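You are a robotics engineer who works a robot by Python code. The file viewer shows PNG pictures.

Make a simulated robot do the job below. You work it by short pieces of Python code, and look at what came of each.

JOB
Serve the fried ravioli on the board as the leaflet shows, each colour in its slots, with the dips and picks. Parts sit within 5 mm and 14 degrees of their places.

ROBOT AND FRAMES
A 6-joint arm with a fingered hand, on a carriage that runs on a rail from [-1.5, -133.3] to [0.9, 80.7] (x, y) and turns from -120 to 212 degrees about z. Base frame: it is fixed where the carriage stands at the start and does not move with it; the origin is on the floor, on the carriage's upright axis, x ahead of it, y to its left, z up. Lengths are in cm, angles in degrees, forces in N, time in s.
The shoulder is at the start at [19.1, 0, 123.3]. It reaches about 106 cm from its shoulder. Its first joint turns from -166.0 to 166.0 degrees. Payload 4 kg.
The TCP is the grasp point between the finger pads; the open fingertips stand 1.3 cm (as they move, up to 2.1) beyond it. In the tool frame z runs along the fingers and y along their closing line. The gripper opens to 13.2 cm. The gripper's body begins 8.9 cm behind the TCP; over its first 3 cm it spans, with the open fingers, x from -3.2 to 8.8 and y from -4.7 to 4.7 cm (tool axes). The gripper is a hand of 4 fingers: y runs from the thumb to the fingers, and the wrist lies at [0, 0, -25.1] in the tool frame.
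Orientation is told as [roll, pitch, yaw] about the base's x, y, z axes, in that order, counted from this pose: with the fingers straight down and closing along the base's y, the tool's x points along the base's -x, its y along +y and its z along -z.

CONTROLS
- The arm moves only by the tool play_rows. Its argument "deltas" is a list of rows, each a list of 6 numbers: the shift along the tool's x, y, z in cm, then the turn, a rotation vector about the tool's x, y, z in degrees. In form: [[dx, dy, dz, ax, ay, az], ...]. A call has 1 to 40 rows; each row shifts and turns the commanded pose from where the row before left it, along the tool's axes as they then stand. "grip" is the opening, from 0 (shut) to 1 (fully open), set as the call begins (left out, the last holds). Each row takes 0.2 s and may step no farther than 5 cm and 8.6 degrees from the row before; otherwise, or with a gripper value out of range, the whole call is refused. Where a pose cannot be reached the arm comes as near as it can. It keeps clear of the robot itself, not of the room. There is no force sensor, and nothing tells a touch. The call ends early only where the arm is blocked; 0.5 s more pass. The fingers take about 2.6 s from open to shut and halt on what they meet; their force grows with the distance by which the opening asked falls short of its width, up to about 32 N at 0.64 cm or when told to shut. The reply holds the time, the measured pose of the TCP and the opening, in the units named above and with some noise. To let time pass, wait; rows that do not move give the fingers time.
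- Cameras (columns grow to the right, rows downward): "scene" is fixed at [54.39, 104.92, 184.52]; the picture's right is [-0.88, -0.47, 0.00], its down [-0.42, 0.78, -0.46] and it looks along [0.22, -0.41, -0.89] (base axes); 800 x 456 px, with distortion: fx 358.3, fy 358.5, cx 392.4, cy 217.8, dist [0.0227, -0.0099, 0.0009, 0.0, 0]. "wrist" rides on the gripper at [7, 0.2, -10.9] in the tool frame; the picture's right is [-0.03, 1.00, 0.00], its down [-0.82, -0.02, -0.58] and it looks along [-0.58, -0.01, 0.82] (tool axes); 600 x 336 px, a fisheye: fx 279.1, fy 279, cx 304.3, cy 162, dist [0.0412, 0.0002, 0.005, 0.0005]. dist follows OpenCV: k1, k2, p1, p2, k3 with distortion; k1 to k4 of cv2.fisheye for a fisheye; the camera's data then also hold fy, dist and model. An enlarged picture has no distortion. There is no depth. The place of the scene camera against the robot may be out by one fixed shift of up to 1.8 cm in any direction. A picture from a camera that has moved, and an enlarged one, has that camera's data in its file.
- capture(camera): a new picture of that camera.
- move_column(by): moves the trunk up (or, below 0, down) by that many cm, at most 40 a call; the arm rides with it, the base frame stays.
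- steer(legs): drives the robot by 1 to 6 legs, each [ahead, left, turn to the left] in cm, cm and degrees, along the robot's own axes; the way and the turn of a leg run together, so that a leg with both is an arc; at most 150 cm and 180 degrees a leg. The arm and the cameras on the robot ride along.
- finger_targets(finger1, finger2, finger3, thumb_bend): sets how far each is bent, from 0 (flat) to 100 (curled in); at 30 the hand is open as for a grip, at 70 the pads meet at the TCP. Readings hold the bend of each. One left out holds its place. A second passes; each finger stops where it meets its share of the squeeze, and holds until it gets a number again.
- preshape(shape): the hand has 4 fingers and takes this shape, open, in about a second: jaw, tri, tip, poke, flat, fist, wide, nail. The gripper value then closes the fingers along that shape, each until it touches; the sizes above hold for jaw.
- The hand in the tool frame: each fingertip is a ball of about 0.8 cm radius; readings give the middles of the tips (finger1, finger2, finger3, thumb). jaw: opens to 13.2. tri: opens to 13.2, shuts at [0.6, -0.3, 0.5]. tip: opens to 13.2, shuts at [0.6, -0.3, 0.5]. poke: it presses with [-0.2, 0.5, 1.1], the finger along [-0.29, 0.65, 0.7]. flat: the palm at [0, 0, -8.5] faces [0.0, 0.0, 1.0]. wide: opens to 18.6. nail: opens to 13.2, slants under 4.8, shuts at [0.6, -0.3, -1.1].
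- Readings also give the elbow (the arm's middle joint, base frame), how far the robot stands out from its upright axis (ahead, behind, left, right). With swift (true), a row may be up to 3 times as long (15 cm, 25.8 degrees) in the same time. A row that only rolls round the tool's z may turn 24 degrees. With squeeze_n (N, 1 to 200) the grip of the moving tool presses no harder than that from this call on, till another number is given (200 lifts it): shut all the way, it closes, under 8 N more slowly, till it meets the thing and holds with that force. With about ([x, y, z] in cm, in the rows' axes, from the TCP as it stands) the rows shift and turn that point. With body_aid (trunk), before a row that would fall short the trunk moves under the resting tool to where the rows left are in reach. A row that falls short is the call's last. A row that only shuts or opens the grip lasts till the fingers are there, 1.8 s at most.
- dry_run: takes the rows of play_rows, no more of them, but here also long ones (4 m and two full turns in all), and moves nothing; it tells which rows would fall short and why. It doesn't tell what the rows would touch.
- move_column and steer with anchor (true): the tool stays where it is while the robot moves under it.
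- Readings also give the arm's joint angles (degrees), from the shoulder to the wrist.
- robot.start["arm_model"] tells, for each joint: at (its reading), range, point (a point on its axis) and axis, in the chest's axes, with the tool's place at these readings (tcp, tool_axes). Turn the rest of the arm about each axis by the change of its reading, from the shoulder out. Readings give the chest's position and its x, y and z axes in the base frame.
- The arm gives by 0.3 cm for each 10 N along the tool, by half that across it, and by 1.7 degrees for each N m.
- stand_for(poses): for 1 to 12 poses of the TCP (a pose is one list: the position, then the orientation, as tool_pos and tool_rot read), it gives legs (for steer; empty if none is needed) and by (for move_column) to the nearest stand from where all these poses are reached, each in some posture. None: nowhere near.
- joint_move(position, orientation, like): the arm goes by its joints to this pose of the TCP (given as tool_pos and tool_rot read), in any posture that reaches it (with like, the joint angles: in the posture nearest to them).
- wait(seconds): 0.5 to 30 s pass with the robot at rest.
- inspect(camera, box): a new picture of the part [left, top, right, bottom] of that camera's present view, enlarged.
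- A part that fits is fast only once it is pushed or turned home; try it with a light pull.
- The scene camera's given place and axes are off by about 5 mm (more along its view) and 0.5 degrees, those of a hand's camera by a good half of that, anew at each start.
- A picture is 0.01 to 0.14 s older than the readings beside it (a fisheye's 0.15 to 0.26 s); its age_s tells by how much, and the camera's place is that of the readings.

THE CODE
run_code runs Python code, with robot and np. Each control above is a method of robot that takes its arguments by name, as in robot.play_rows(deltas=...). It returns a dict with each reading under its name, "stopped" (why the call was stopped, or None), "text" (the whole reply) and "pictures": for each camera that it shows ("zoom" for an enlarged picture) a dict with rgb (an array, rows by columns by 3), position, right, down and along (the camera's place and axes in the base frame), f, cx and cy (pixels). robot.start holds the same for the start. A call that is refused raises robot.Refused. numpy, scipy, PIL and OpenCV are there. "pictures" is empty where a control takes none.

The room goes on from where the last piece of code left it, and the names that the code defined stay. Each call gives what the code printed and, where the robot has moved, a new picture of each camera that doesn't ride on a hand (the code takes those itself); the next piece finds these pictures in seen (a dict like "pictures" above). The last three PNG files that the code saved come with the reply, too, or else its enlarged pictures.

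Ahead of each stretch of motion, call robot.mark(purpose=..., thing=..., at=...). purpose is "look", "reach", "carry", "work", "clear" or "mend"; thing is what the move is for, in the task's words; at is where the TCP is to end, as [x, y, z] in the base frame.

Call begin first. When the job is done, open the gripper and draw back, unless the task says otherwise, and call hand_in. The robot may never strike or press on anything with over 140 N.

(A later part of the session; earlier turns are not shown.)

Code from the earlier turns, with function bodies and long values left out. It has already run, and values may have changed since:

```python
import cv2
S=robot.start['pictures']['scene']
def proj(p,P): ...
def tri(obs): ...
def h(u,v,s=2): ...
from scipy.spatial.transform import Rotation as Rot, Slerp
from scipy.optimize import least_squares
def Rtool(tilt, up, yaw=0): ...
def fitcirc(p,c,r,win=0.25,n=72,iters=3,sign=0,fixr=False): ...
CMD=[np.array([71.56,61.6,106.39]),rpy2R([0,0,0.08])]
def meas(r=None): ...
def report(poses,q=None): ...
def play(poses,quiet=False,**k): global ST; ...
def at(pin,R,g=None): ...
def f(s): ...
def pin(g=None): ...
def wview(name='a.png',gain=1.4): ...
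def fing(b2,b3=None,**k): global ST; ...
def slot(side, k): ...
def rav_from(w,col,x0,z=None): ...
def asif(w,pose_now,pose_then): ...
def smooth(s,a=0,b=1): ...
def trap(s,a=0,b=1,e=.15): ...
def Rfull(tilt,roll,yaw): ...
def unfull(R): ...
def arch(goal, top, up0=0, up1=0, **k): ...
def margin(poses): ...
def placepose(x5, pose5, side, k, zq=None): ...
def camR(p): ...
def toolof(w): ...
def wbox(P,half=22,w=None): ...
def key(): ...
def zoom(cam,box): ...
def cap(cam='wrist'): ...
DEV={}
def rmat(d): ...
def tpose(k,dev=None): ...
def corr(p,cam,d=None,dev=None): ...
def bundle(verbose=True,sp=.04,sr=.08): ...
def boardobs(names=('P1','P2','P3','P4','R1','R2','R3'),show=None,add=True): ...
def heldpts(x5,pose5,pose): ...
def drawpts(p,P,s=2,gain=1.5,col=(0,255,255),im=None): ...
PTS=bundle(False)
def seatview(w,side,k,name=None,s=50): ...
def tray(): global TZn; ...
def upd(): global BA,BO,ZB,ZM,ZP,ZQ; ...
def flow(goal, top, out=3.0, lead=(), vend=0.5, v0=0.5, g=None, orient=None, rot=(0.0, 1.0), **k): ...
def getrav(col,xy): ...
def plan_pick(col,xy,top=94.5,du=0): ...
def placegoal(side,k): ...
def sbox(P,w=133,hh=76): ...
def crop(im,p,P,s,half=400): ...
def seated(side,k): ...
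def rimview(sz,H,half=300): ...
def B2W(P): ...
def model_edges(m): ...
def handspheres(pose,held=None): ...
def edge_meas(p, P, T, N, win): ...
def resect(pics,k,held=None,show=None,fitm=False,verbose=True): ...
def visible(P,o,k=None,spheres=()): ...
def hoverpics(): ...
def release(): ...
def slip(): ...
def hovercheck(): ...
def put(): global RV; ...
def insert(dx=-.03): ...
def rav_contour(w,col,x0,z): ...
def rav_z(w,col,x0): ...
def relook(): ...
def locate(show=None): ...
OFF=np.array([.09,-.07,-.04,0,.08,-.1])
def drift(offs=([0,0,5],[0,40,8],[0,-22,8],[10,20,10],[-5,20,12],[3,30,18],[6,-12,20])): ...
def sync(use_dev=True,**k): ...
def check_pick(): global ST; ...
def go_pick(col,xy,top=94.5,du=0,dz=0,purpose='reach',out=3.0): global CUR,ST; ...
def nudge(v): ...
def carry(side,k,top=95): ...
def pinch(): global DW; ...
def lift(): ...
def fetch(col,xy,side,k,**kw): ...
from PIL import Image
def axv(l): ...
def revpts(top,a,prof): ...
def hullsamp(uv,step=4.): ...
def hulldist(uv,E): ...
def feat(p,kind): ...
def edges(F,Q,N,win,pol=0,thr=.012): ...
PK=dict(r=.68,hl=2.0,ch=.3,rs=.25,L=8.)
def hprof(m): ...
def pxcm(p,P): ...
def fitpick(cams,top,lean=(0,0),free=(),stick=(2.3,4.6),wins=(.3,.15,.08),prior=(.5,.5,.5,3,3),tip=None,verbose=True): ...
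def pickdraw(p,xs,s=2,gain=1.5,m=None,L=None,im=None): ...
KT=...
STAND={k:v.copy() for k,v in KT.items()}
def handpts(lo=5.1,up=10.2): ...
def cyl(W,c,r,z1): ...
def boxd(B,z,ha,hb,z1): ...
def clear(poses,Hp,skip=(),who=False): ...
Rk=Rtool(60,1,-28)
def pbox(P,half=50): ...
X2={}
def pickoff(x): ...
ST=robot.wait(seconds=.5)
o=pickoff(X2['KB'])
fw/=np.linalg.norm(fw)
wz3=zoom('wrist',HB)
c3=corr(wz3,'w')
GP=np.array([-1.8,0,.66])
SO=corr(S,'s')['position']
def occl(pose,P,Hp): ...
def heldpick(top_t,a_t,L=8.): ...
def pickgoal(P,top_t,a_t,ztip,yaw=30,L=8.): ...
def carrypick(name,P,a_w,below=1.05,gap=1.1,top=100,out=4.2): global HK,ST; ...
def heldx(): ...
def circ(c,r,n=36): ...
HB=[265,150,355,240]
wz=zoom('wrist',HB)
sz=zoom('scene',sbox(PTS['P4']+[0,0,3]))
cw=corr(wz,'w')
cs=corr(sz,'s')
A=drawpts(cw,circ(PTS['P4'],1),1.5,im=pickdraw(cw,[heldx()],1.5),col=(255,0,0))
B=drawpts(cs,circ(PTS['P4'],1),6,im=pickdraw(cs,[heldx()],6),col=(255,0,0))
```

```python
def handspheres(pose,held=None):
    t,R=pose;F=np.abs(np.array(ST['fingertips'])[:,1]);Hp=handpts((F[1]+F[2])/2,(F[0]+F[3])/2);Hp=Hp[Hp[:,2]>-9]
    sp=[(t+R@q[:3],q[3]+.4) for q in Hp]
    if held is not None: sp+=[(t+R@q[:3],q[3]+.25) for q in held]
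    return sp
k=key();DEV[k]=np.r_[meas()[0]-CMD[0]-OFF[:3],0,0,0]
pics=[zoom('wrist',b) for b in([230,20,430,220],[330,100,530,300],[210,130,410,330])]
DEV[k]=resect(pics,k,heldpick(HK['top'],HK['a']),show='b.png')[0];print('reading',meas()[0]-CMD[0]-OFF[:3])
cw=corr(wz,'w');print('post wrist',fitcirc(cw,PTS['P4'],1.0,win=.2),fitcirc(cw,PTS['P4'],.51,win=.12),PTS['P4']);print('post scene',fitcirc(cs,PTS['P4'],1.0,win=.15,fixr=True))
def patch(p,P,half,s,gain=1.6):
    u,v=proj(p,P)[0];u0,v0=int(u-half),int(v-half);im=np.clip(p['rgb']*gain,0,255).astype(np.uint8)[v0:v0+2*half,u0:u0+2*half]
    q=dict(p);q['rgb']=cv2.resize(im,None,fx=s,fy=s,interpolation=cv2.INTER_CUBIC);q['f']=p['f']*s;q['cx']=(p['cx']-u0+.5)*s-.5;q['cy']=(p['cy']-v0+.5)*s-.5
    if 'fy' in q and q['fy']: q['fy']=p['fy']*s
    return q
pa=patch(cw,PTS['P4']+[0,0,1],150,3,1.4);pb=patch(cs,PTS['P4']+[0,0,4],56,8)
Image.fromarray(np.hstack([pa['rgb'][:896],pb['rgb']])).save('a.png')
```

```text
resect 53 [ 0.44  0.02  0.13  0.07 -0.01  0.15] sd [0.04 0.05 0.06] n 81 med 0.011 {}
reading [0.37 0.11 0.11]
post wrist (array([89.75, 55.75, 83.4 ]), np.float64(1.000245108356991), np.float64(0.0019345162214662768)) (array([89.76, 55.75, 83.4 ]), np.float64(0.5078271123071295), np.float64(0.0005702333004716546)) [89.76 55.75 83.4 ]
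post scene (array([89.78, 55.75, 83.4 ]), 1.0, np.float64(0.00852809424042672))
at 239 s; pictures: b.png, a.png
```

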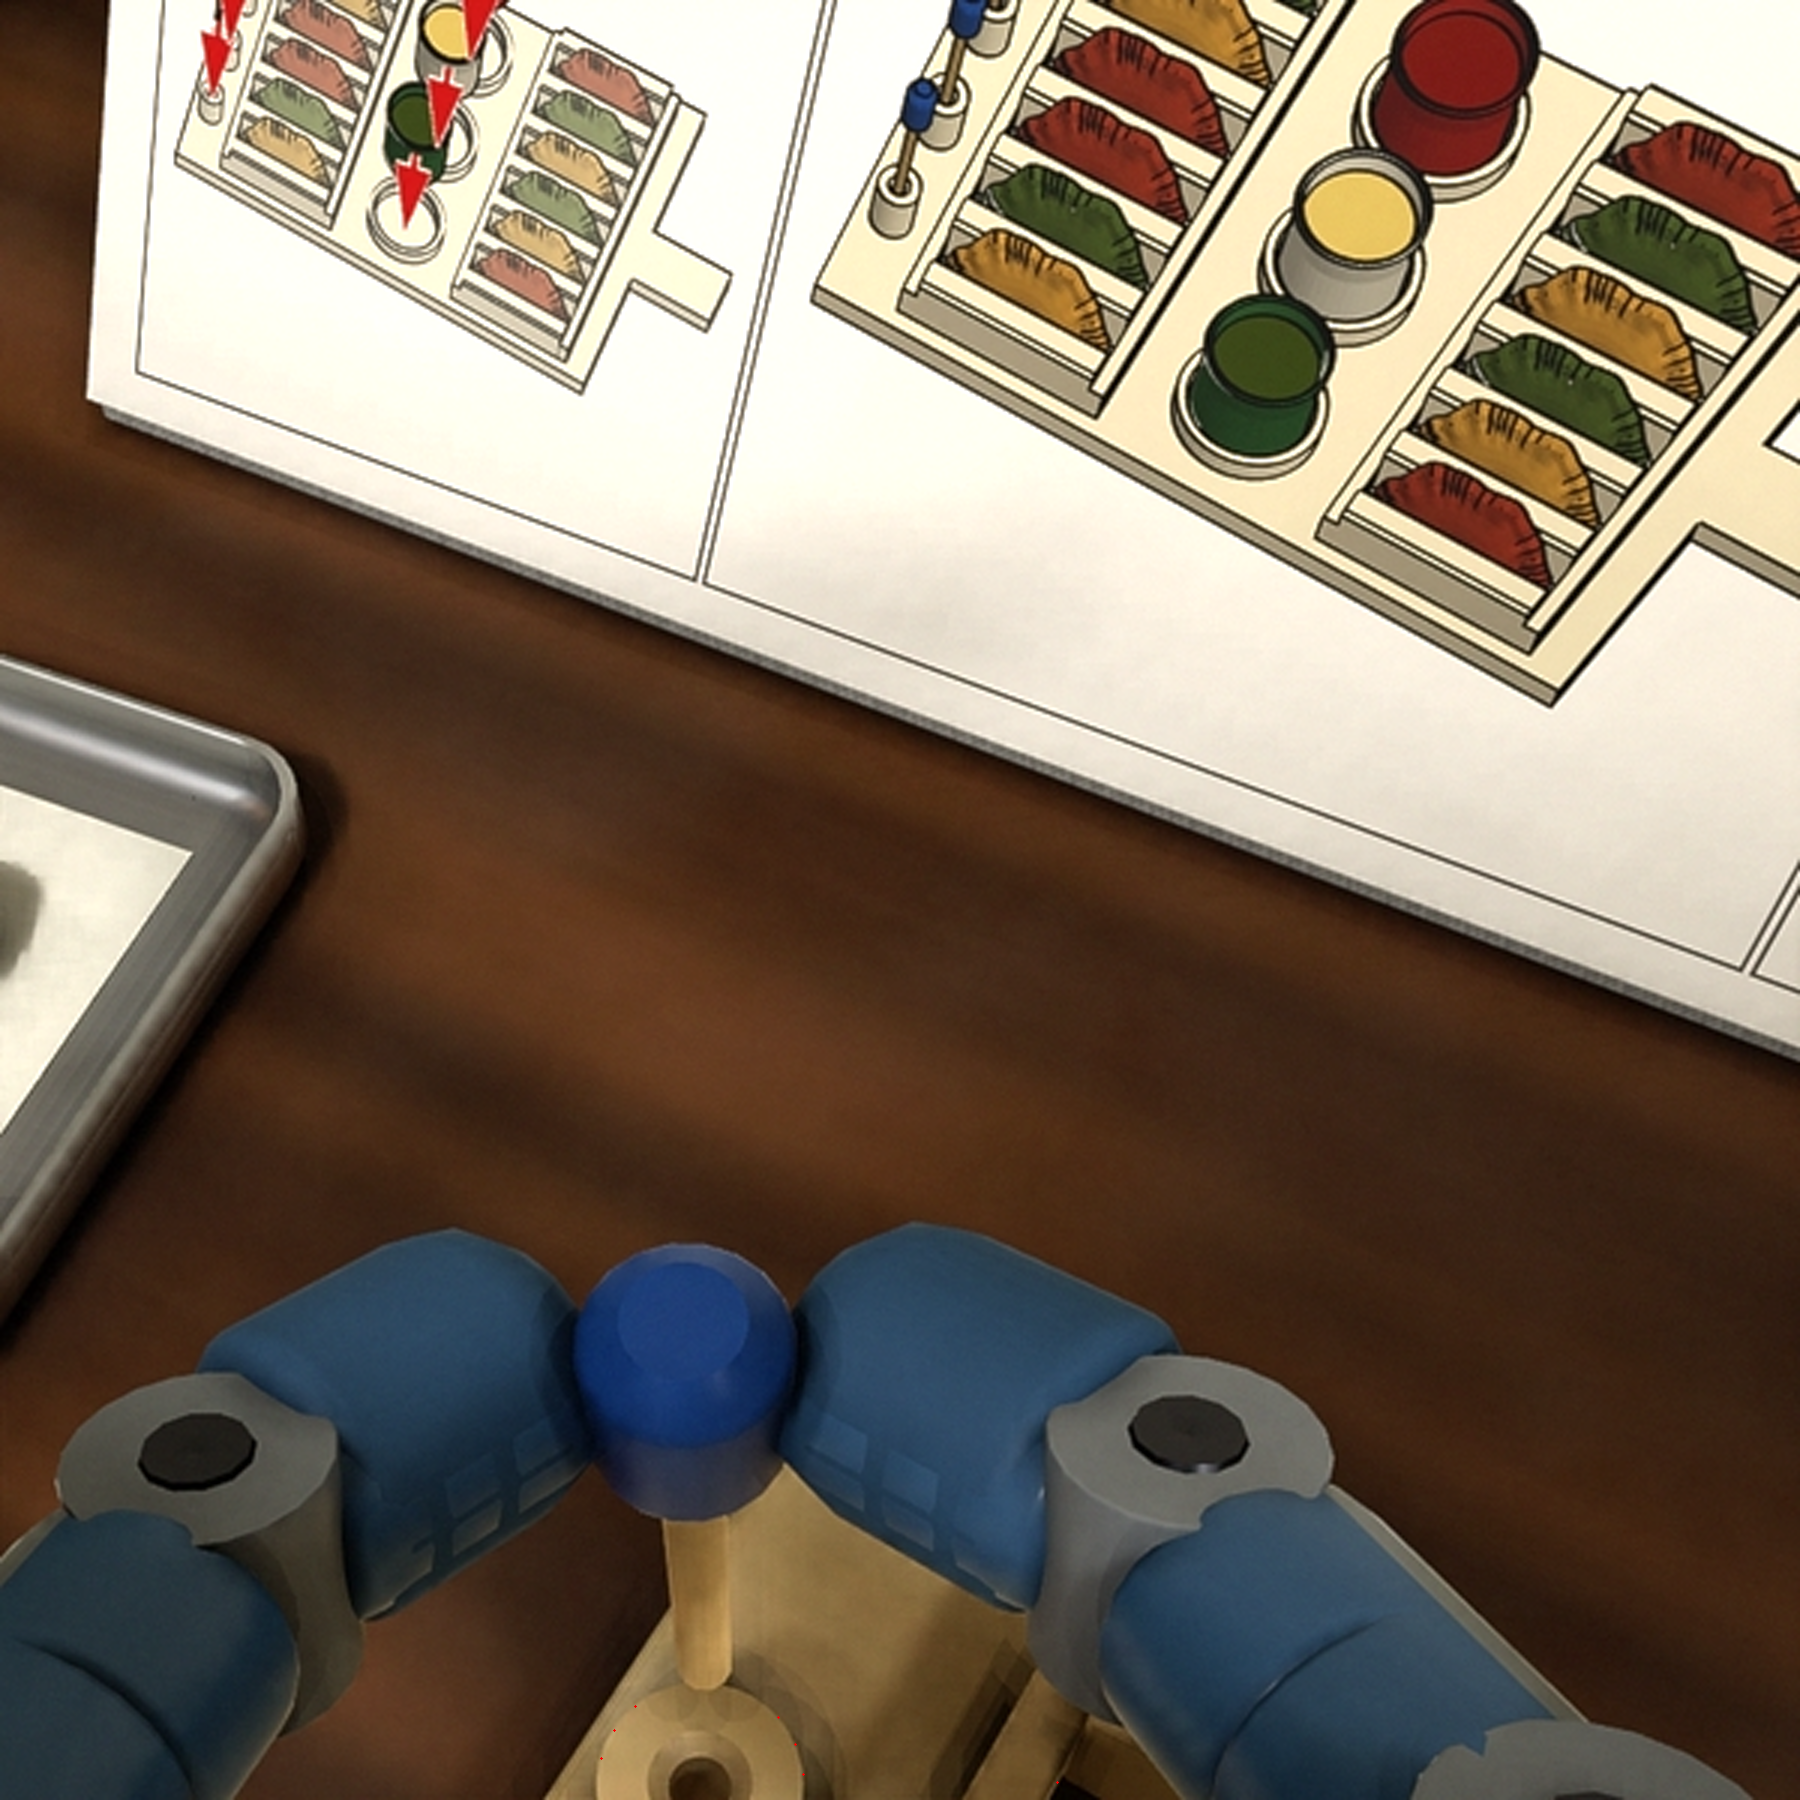

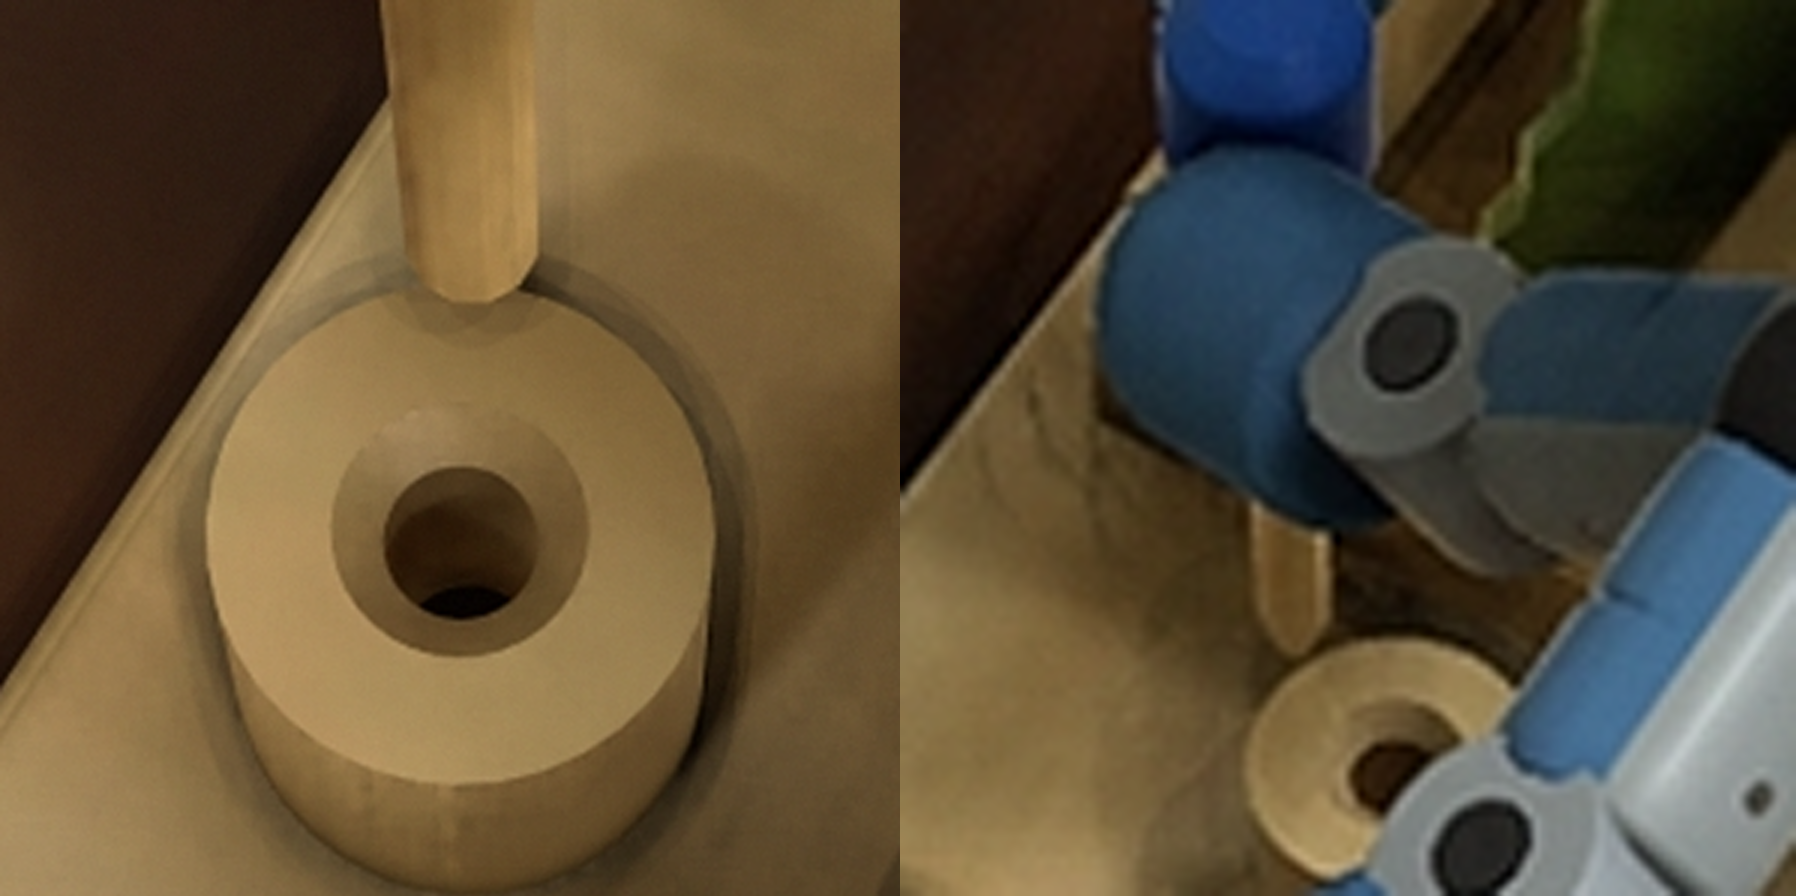

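```python
sh,e=tri([(pa,472,241),(pb,1294-900,597)]);print('shoulder',sh,e)
print('top guess',tri([(cw,*h(433,140,1.5)),(pb,1262-900,22)]))
print(fitcirc(cw,CMD[0]+DEV[k][:3]+CMD[1]@HK['top'],.39,win=.12))
x0=heldx();x0[:3]+=DEV[k][:3]
xx,_=fitpick([cw,cs],x0[:3],x0[3:],stick=[(3.5,7.),(6.3,7.2)],kind='rgb',wins=(.2,.1,.06),prior=(.3,.3,.2,4,4))
a=axv(xx[3:]);print('shoulder s',(xx[:3]-sh)@a,'miss',sh-(xx[:3]-((xx[:3]-sh)@a)*a))
for L in(7.8,8,8.2):print(L,proj(pb,xx[:3]-L*a)+[900,0])
pb2=patch(cs,PTS['P4']+[0,0,5],75,6);pa2=patch(cw,xx[:3]-[0,0,5],280,1.6)
Image.fromarray(np.hstack([pickdraw(pa2,[xx],1,1,L=7.5)[:896],pickdraw(pb2,[xx],1,1,L=7.5)[:896]])).save('a.png')
```

```text
shoulder [90.27 55.92 85.4 ] [0.02, 0.02]
top guess (array([90.08, 55.8 , 92.44]), [0.03, 0.03])
(array([90.12, 55.8 , 92.63]), np.float64(0.44905876483731555), np.float64(0.013825817759768263))
pick [90.07 55.77 92.57] lean [-1.69 -1.41] {} n 121 med 0.008
shoulder s 7.1673035167539885 miss [-0.01 -0.03 -0.  ]
7.8 [[1295.97  650.82]]
8 [[1296.8   666.35]]
8.2 [[1297.63  681.84]]
Traceback (most recent call last):
  File "code95", line 9, in <module>
    Image.fromarray(np.hstack([pickdraw(pa2,[xx],1,1,L=7.5)[:896],pickdraw(pb2,[xx],1,1,L=7.5)[:896]])).save('a.png')
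                    ~~~~~~~~~^^^^^^^^^^^^^^^^^^^^^^^^^^^^^^^^^^^^^^^^^^^^^^^^^^^^^^^^^^^^^^^^^^^^^^^^^
ValueError: all the input array dimensions except for the concatenation axis must match exactly, but along dimension 0, the array at index 0 has size 888 and the array at index 1 has size 896
at 239 s; pictures: none, as the robot has not moved
```

```python
PK['L']=7.8
def lowerpick(xx,ztip=81.52,comp=(0,0,0)):
    global ST
    d=DEV[key()];a=axv(xx[3:]);tip=xx[:3]-PK['L']*a-d[:3];g=CMD[1].T@(tip-CMD[0])     # tip in the tool, commanded frame
    HK['a']=CMD[1].T@a;HK['top']=g+PK['L']*HK['a']
    w=np.cross(a,[0,0,1]);R=Rot.from_rotvec(w).as_matrix()@CMD[1];T=PTS[HK['P']]-d[:3]+comp;print('tip off',(tip-T).round(2),'lean',xx[3:])
    Ra=CMD[1].copy();z0=tip[2];z1=ztip-d[2];n=7;ps=[]
    for u,zf in zip([.55,.95,1,1,1,1,1],[.04,.14,.3,.5,.72,.9,1]):
        ps.append(at(np.r_[tip[:2]+u*(T[:2]-tip[:2]),z0+zf*(z1-z0)],Rot.from_rotvec(w*u).as_matrix()@Ra,g))
    play(ps);k=key();DEV[k]=d.copy()
def pickview(name='a.png'):
    k=key();pics=[zoom('wrist',b) for b in([230,100,430,300],[330,100,530,300],[130,130,330,330])];DEV[k]=resect(pics,k,heldpick(HK['top'],HK['a']))[0]
    wz=zoom('wrist',HB);sz=zoom('scene',sbox(PTS[HK['P']]+[0,0,3]));cw=corr(wz,'w');cs=corr(sz,'s');x=heldx();x[:3]+=DEV[k][:3];print('expected',x)
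    pb2=patch(cs,PTS[HK['P']]+[0,0,3],75,6)
    Image.fromarray(np.hstack([drawpts(cw,circ(PTS[HK['P']],1),1.5,im=pickdraw(cw,[x],1.5,L=5.9),col=(255,0,0)),drawpts(pb2,circ(PTS[HK['P']],1),1,im=pickdraw(pb2,[x],1,1,L=5.9),col=(255,0,0))])).save(name)
lowerpick(xx);pickview()
```

```text
tip off [0.53 0.21 1.37] lean [-1.69 -1.41]
t 240.5 pos [89.84 55.74 90.21] err [ 0.14 -0.09  0.12] rot err [0.05 0.22 0.08] bend [2.0, 67.0, 66.0, 0.0] J [26.3, 66.6, 0.0, 93.7, -68.5, -51.7, 112.0]
resect 54 [ 0.12 -0.05  0.29  0.86 -0.01  0.01] sd [0.03 0.06 0.04] n 104 med 0.009 {}
expected [89.45 55.69 89.47 -0.   -0.  ]
at 241 s; pictures: scene, a.png
```

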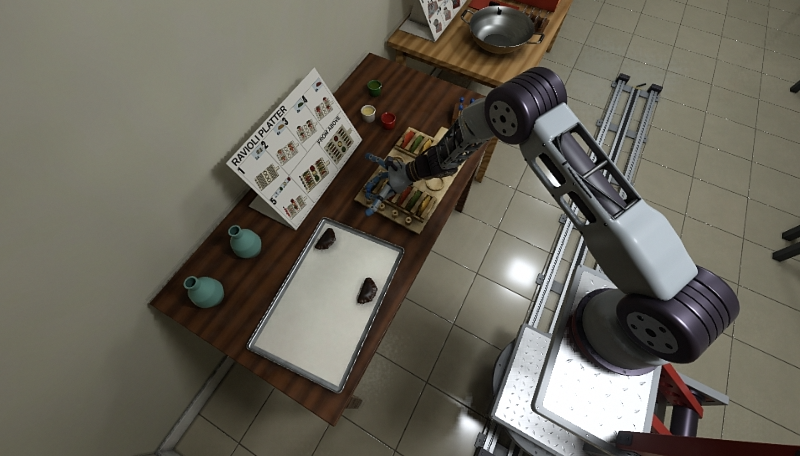

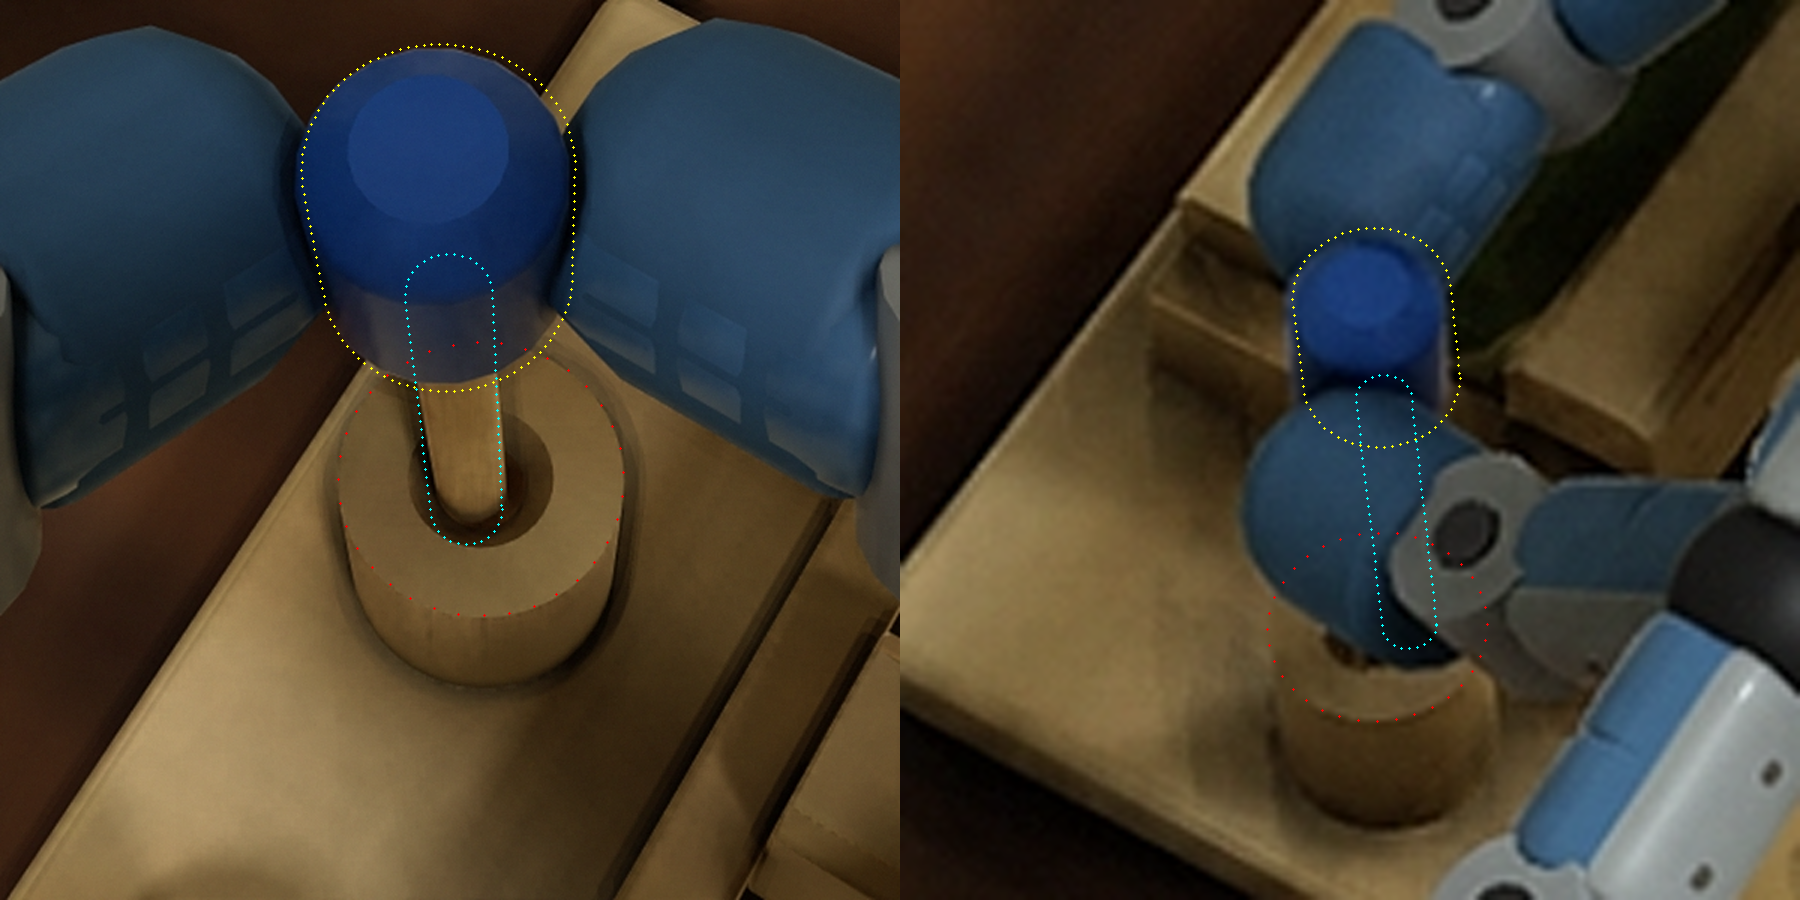

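```python
def droppick(b=60,**kw):
    global ST
    P=HK['P'];robot.mark(purpose='clear',thing='pick',at=list(np.round(CMD[0]+[0,0,3],1)));fing(b,**kw)
    k=key();pics=[zoom('wrist',bx) for bx in([230,100,430,300],[330,100,530,300],[130,130,330,330])];DEV[k]=resect(pics,k,heldpick(HK['top'],HK['a']))[0]
    wz=zoom('wrist',HB);sz=zoom('scene',sbox(PTS[P]+[0,0,3]));cw=corr(wz,'w');cs=corr(sz,'s');x=heldx();x[:3]+=DEV[k][:3]
    x,_=fitpick([cw,cs],np.r_[(x[:2]+PTS[P][:2])/2,89.2],stick=[(3.5,5.7),None],kind='rgb',wins=(.3,.15,.08),prior=(.3,.3,.3,4,4));STAND['k'+P]=x[:3];print('post',PTS[P])
    pb2=patch(cs,PTS[P]+[0,0,3],75,6)
    Image.fromarray(np.hstack([drawpts(cw,circ(PTS[P],1),1.5,im=pickdraw(cw,[x],1.5,L=5.9),col=(255,0,0)),drawpts(pb2,circ(PTS[P],1),1,im=pickdraw(pb2,[x],1,1,L=5.9),col=(255,0,0))])).save('a.png')
droppick()
zk2=zoom('scene',sbox([77,6,86]));c=corr(zk2,'s');Image.fromarray(crop(pickdraw(c,[np.r_[KT[n],0,0] for n in('KA','KC','KD')],4,L=4.9),c,np.array([77,6.3,86]),4,450)).save('b.png')
```

```text
t 241.8 [2.0, 61.0, 61.0, 0.0] [[-1.79, 2.35, 0.48], [-1.79, -2.2, 0.55]] [89.84, 55.73, 90.23] None
resect 54 [ 0.19 -0.09  0.16  0.81  0.03  0.06] sd [0.03 0.06 0.05] n 112 med 0.010 {}
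pick [89.35 55.63 89.11] lean [-3.91 -1.67] {} n 109 med 0.007
post [89.76 55.75 83.4 ]
at 242 s; pictures: scene, a.png, b.png
```

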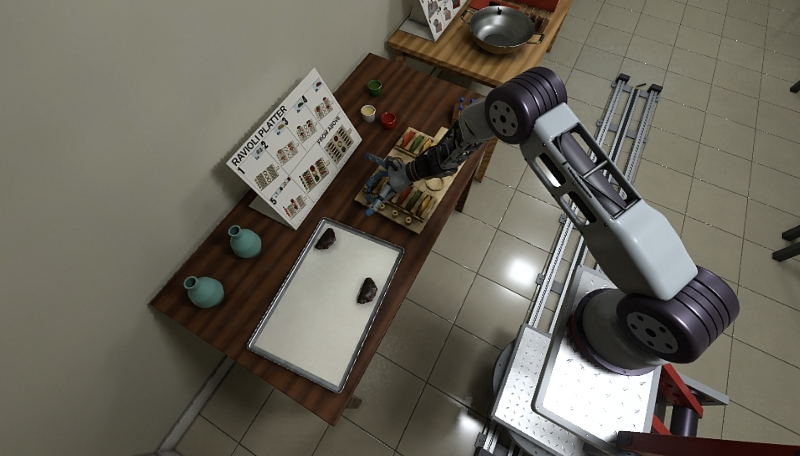

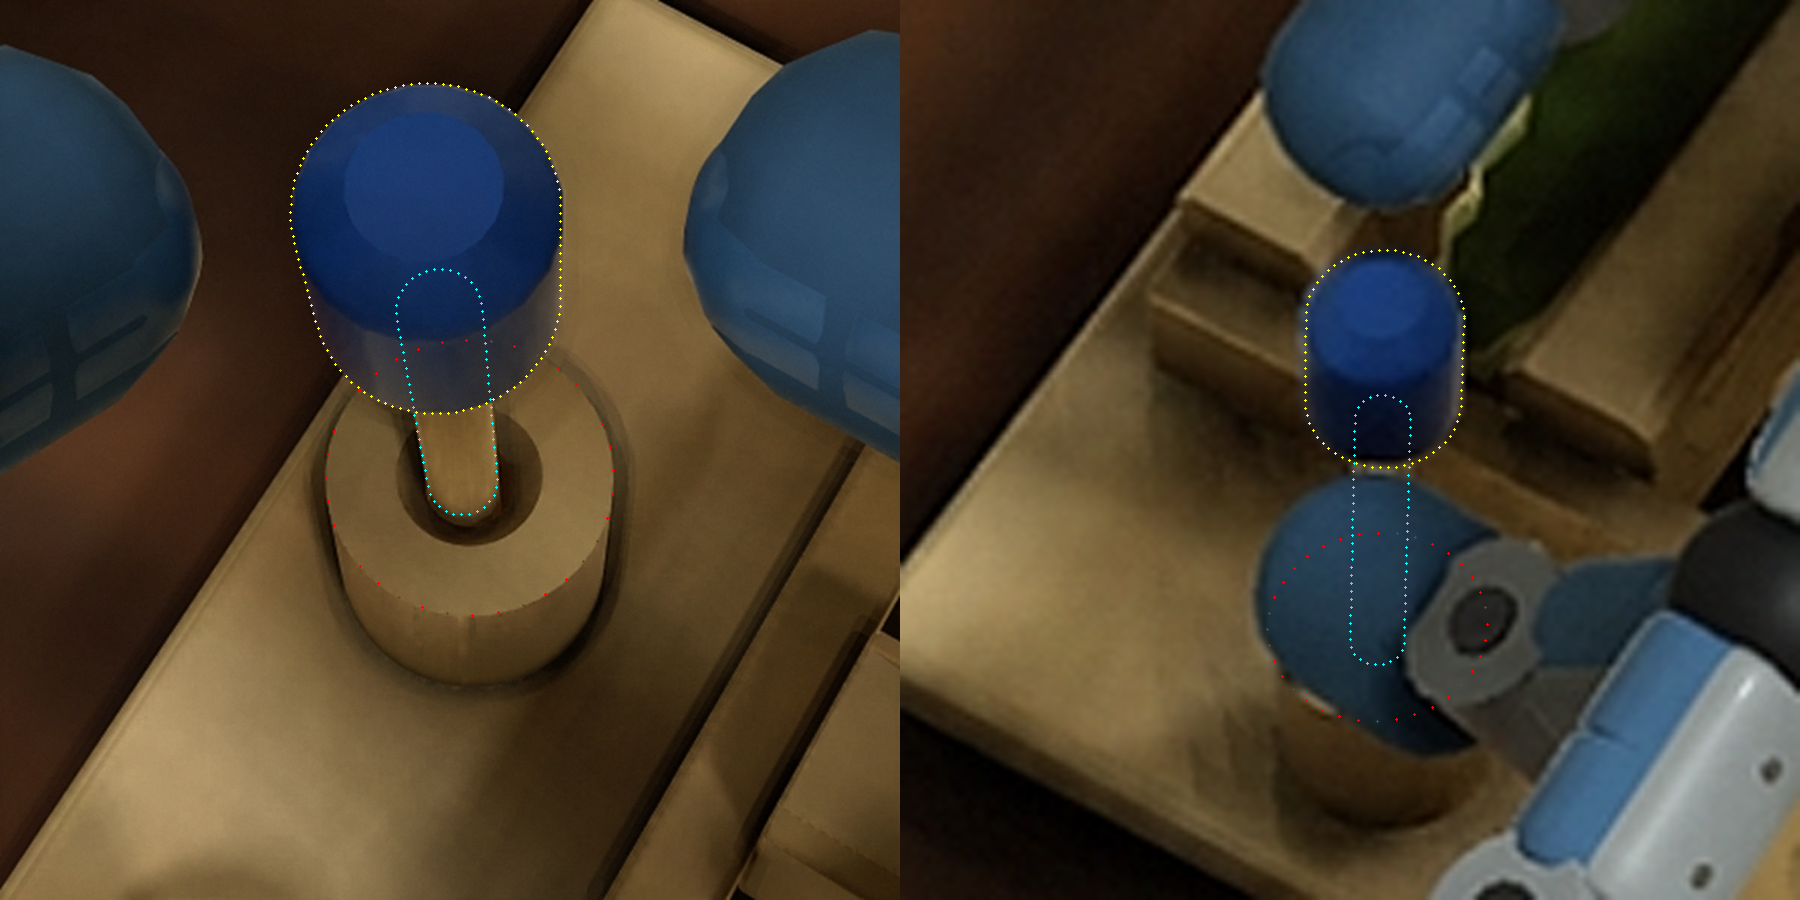

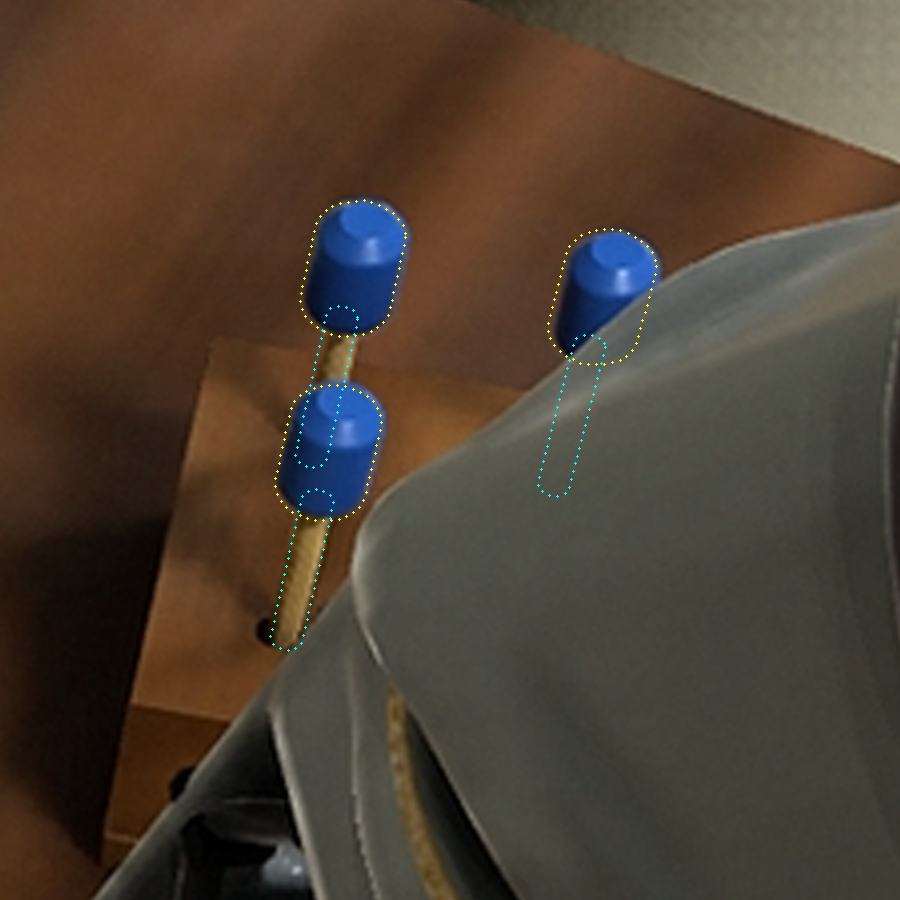

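```python
PK['L']=7.75
KT.update(KA=np.array([75.82,3.88,88.6]),KD=np.array([78.24,8.8,88.6]),KC=np.array([79.45,5.12,88.6]))
LEAN=dict(KA=(1.8,-.4),KD=(-2,.3),KC=(0,2))
def getpick(name,top=95.5):
    global ST,XG
    sync();a=axv(LEAN[name]);path=flow(at(KT[name]-1.03*a,Rk,GP),top,out=2.5,lead=[[0,0,2.6]],vend=.45,g=GP,rot=(.05,.92));Q=report(path);m=clear(path,handpts(2.3),who=True)
    assert m[2:-4].min()>1.2 and m.min()>.3 and Q[:,7].max()<.05 and np.abs(np.diff(Q[:,:7],axis=0)).max()<20
    robot.mark(purpose='reach',thing='pick',at=list(np.round(path[-1][0],1)));play(path);ST=robot.wait(seconds=.5)
    c=corr(zoom('wrist',HB),'w');XG=fitpick([c],KT[name],LEAN[name],stick=(2.2,4.5),prior=(.5,.5,.05,1,1))[0];o=pickoff(XG);print('fwd,left,below top',o)
    Image.fromarray(pickdraw(c,[XG],1.5,L=4.9)).save('b.png');return o
def pinchpick(o):
    fw=CMD[1][:,2]*[1,1,0];fw/=np.linalg.norm(fw)
    if abs(o[0])>.22 or abs(o[1])>.3: nudge(.9*(fw*o[0]+np.cross([0,0,1],fw)*o[1]))
    fing(70);F=np.array(ST['fingertips']);assert 2.3<F[1,1]-F[2,1]<2.9
def hoverfit():
    global xx
    k=key();P=HK['P'];rd=meas()[0]-CMD[0]-OFF[:3];DEV[k]=np.r_[rd,0,0,0]
    pics=[zoom('wrist',b) for b in([230,100,430,300],[330,100,530,300],[130,130,330,330])];DEV[k]=resect(pics,k,heldpick(HK['top'],HK['a']))[0];HK['drift']=drift()-OFF;print('reading',rd,'drift',HK['drift'])
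    cw=corr(zoom('wrist',HB),'w');cs=corr(zoom('scene',sbox(PTS[P]+[0,0,3])),'s');print('post',fitcirc(cw,PTS[P],1.0,win=.2)[:2],PTS[P])
    x0=heldx();x0[:3]+=DEV[k][:3]
    xx,_=fitpick([cw,cs],x0[:3],x0[3:],stick=[(3.5,7.),(6.3,7.2)],kind='rgb',wins=(.3,.2,.1,.06),prior=(.3,.3,.2,4,4));showpick(cw,cs,xx)
    HK['cams']=(cw,cs)
def showpick(cw,cs,x):
    P=HK['P'];pb2=patch(cs,PTS[P]+[0,0,4.5],75,6);out=[]
    for p,s,g in((cw,1.5,1.5),(pb2,1,1)):
        im=pickdraw(p,[x],s,g,L=7.15);im=drawpts(p,circ(PTS[P],1),s,im=im,col=(255,0,0));out.append(drawpts(p,circ(x[:3]-PK['L']*axv(x[3:]),.05,8),s,im=im,col=(255,0,255)))
    Image.fromarray(np.hstack(out)).save('a.png')
o=getpick('KD')
```

```text
sync [-0.   -0.03  0.06 -0.02 -0.18 -0.04] [ 0.19 -0.09  0.16  0.81  0.03  0.06] -> [ 0.08 -0.05  0.1   0.31 -0.09 -0.  ]
19 rows; jmin [ 26.  57.  76. -69. -52. 111.] jmax [ 52.  73. 102. -40. -33. 116.] max step [3. 3. 3. 6. 3. 2.] err 0.001
kP4:0.7 kP4:1.3 kP4:3.1 kP4:5.2 rav1:8.0 rav1:8.5 rav1:10.0 rav-1:9.0 rav-1:8.6 rav-1:8.5 rav-1:8.2 rav-1:8.5 KD:6.0 KD:3.6 KD:2.4 KD:1.4 KD:0.8 KD:0.8 KA:0.8
t 245.9 pos [78.44  8.6  89.53] err [-0.13 -0.04  0.07] rot err [-0.53  0.28 -0.14] bend [2.0, 60.0, 60.0, 0.0] J [52.3, 72.3, 0.0, 76.8, -39.5, -33.5, 111.4]
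pick [78.2   8.77 88.58] lean [-4.14  0.84] {} n 62 med 0.004
fwd,left,below top [ 0.01 -0.04  1.01]
at 246 s; pictures: scene, b.png
```

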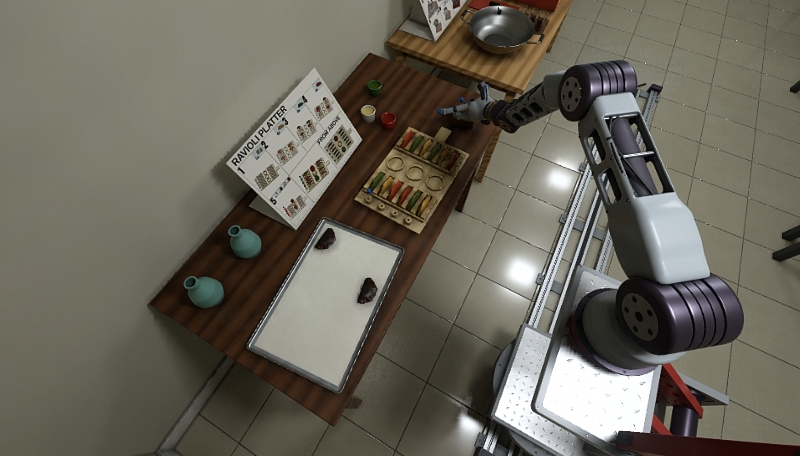

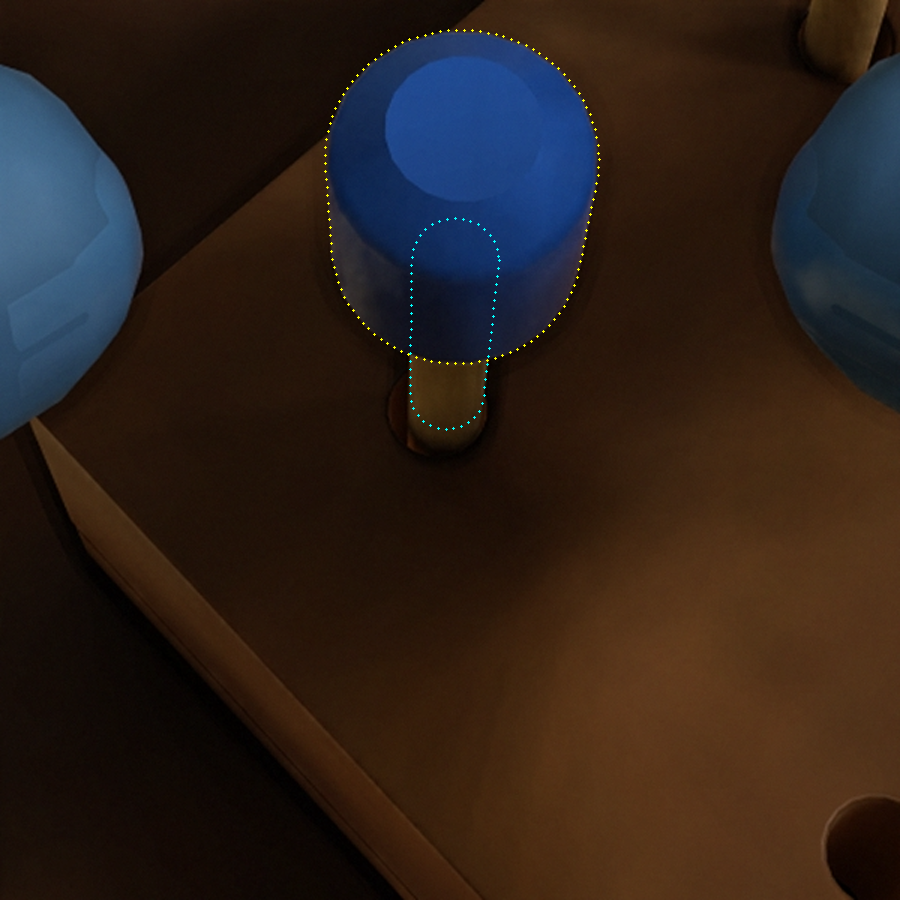

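```python
pinchpick(o);carrypick('KD','P3',axv([-2.2,0]),below=o[2],gap=.8,top=99);hoverfit()
```

```text
t 247.7 [2.0, 66.0, 66.0, 0.0] [[-1.8, 1.39, 0.63], [-1.82, -1.3, 0.66]] [78.44, 8.6, 89.57] None
19 rows; jmin [ 27.  50.  77. -69. -51. 106.] jmax [ 52.  72. 110. -41. -32. 117.] max step [3. 4. 5. 5. 3. 2.] err 0.001
block:-2.3 block:-0.6 block:2.7 block:5.0 block:7.7 rav-1:6.9 rav-1:5.4 rav-1:5.6 rav-1:6.0 rav-1:7.8 rav1:9.0 rav1:6.6 rav1:5.2 rav1:4.4 rav1:4.0 kP4:3.7 P3:2.5 P3:1.4 P3:0.8
hand 1.350235670396521
t 252.0 pos [85.19 56.16 93.  ] err [ 0.11 -0.05 -0.06] rot err [-0.32 -0.03 -0.24] bend [2.0, 65.0, 68.0, 0.0] J [27.3, 59.3, 0.0, 105.1, -66.2, -50.3, 105.4]
resect 56 [ 0.14  0.1  -0.03 -0.69  0.57 -0.14] sd [0.05 0.07 0.04] n 151 med 0.010 {}
reading [ 0.02  0.03 -0.07] drift [-0.01  0.02 -0.01 -0.36 -0.15  0.  ]
post (array([84.76, 55.97, 83.4 ]), np.float64(1.0016137587864962)) [84.76 55.98 83.4 ]
pick [85.08 55.97 92.01] lean [ 1.57 -1.7 ] {} n 116 med 0.010
at 252 s; pictures: scene, a.png
```

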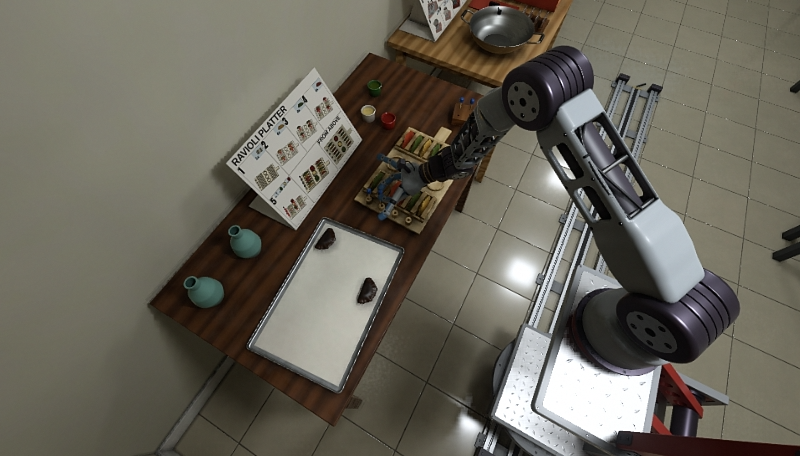

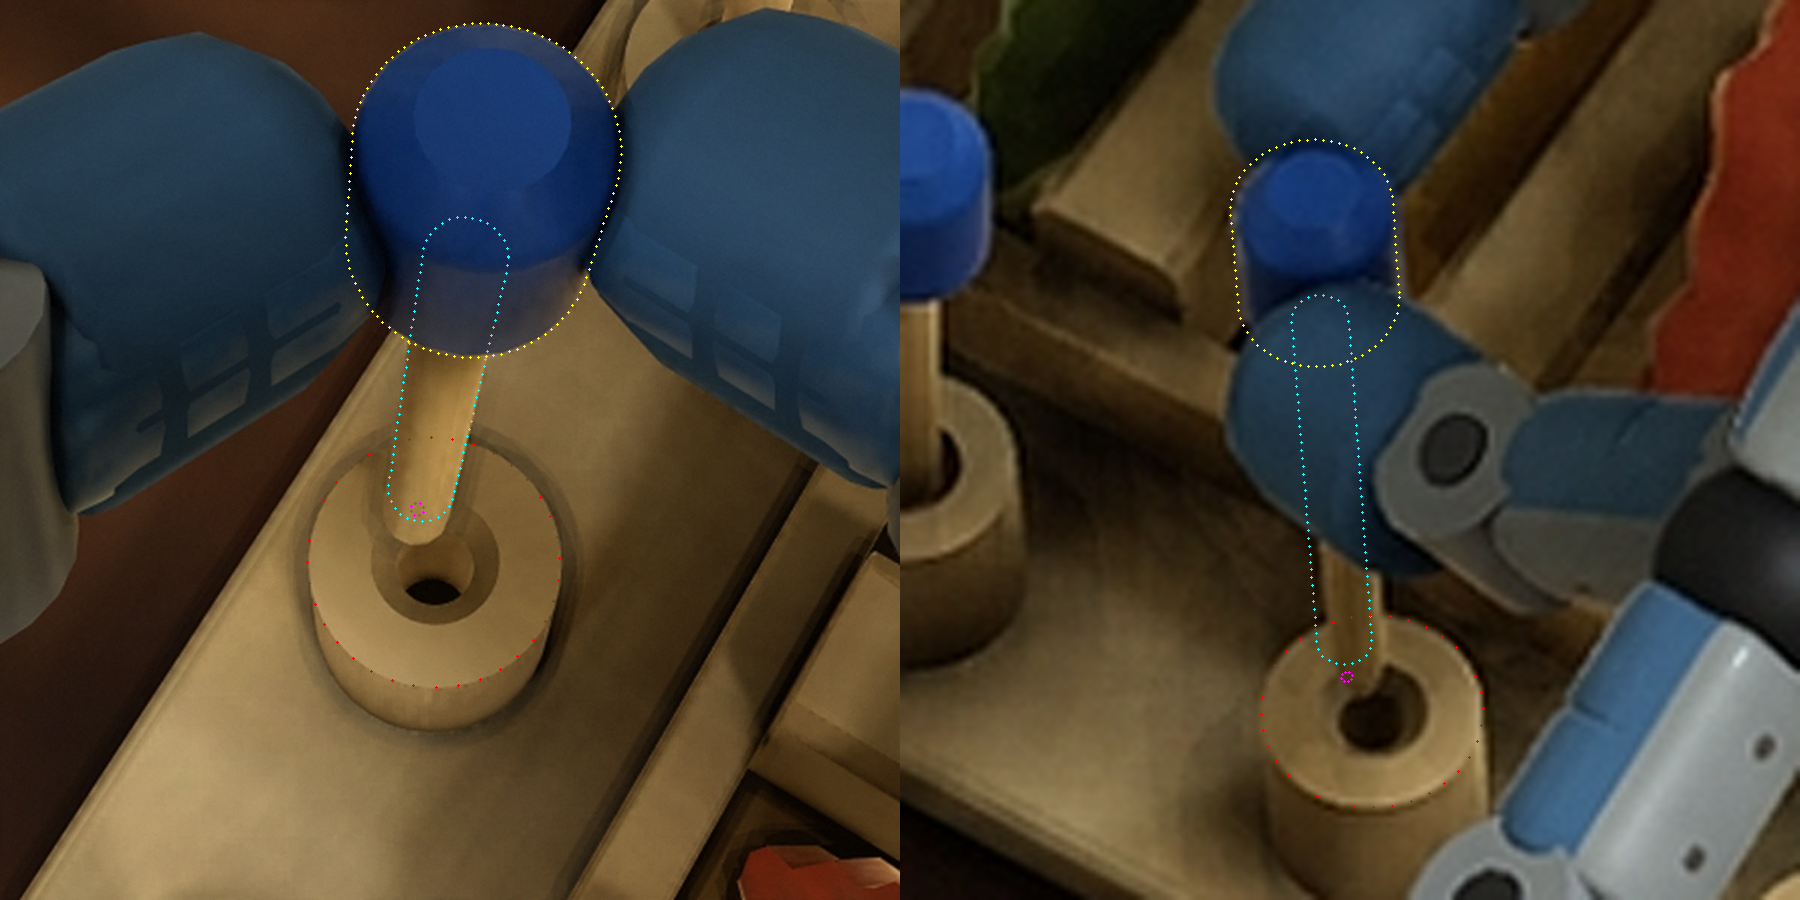

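```python
def refit(x,endw,tips=None):
    # endw: centre of the stick's end circle in the wrist panel; tips: tip in the scene panel (picture a.png)
    cw,cs=HK['cams'];pb2=patch(cs,PTS[HK['P']]+[0,0,4.5],75,6);uh=proj(cw,x[:3]-1.0*axv(x[3:]))[0];us=proj(pb2,x[:3]-.3*axv(x[3:]))[0]
    def f(y):
        a=axv(y[3:]);r=[(proj(cw,y[:3]-a)[0]-uh)/2,(proj(cw,y[:3]-7.15*a)[0]-h(*endw,1.5))/2,(proj(pb2,y[:3]-.3*a)[0]-us)/8,[(y[2]-x[2])/.15]]
        if tips is not None: r.append((proj(pb2,y[:3]-PK['L']*a)[0]-np.array(tips)+[900,0])/6)
        return np.concatenate(r)
    s=least_squares(f,x);print('refit',s.x,'res',s.fun.round(1),'tip',s.x[:3]-PK['L']*axv(s.x[3:]));showpick(cw,cs,s.x);return s.x
x2=refit(xx,(416,513),(1361,697))
```

```text
refit [85.15 55.99 91.88  3.35 -1.32] res [ 0.2  0.3 -0.6 -0.4 -0.9  0.8 -0.8  0.7 -1.5] tip [84.7  56.17 84.15]
at 252 s; pictures: a.png
```

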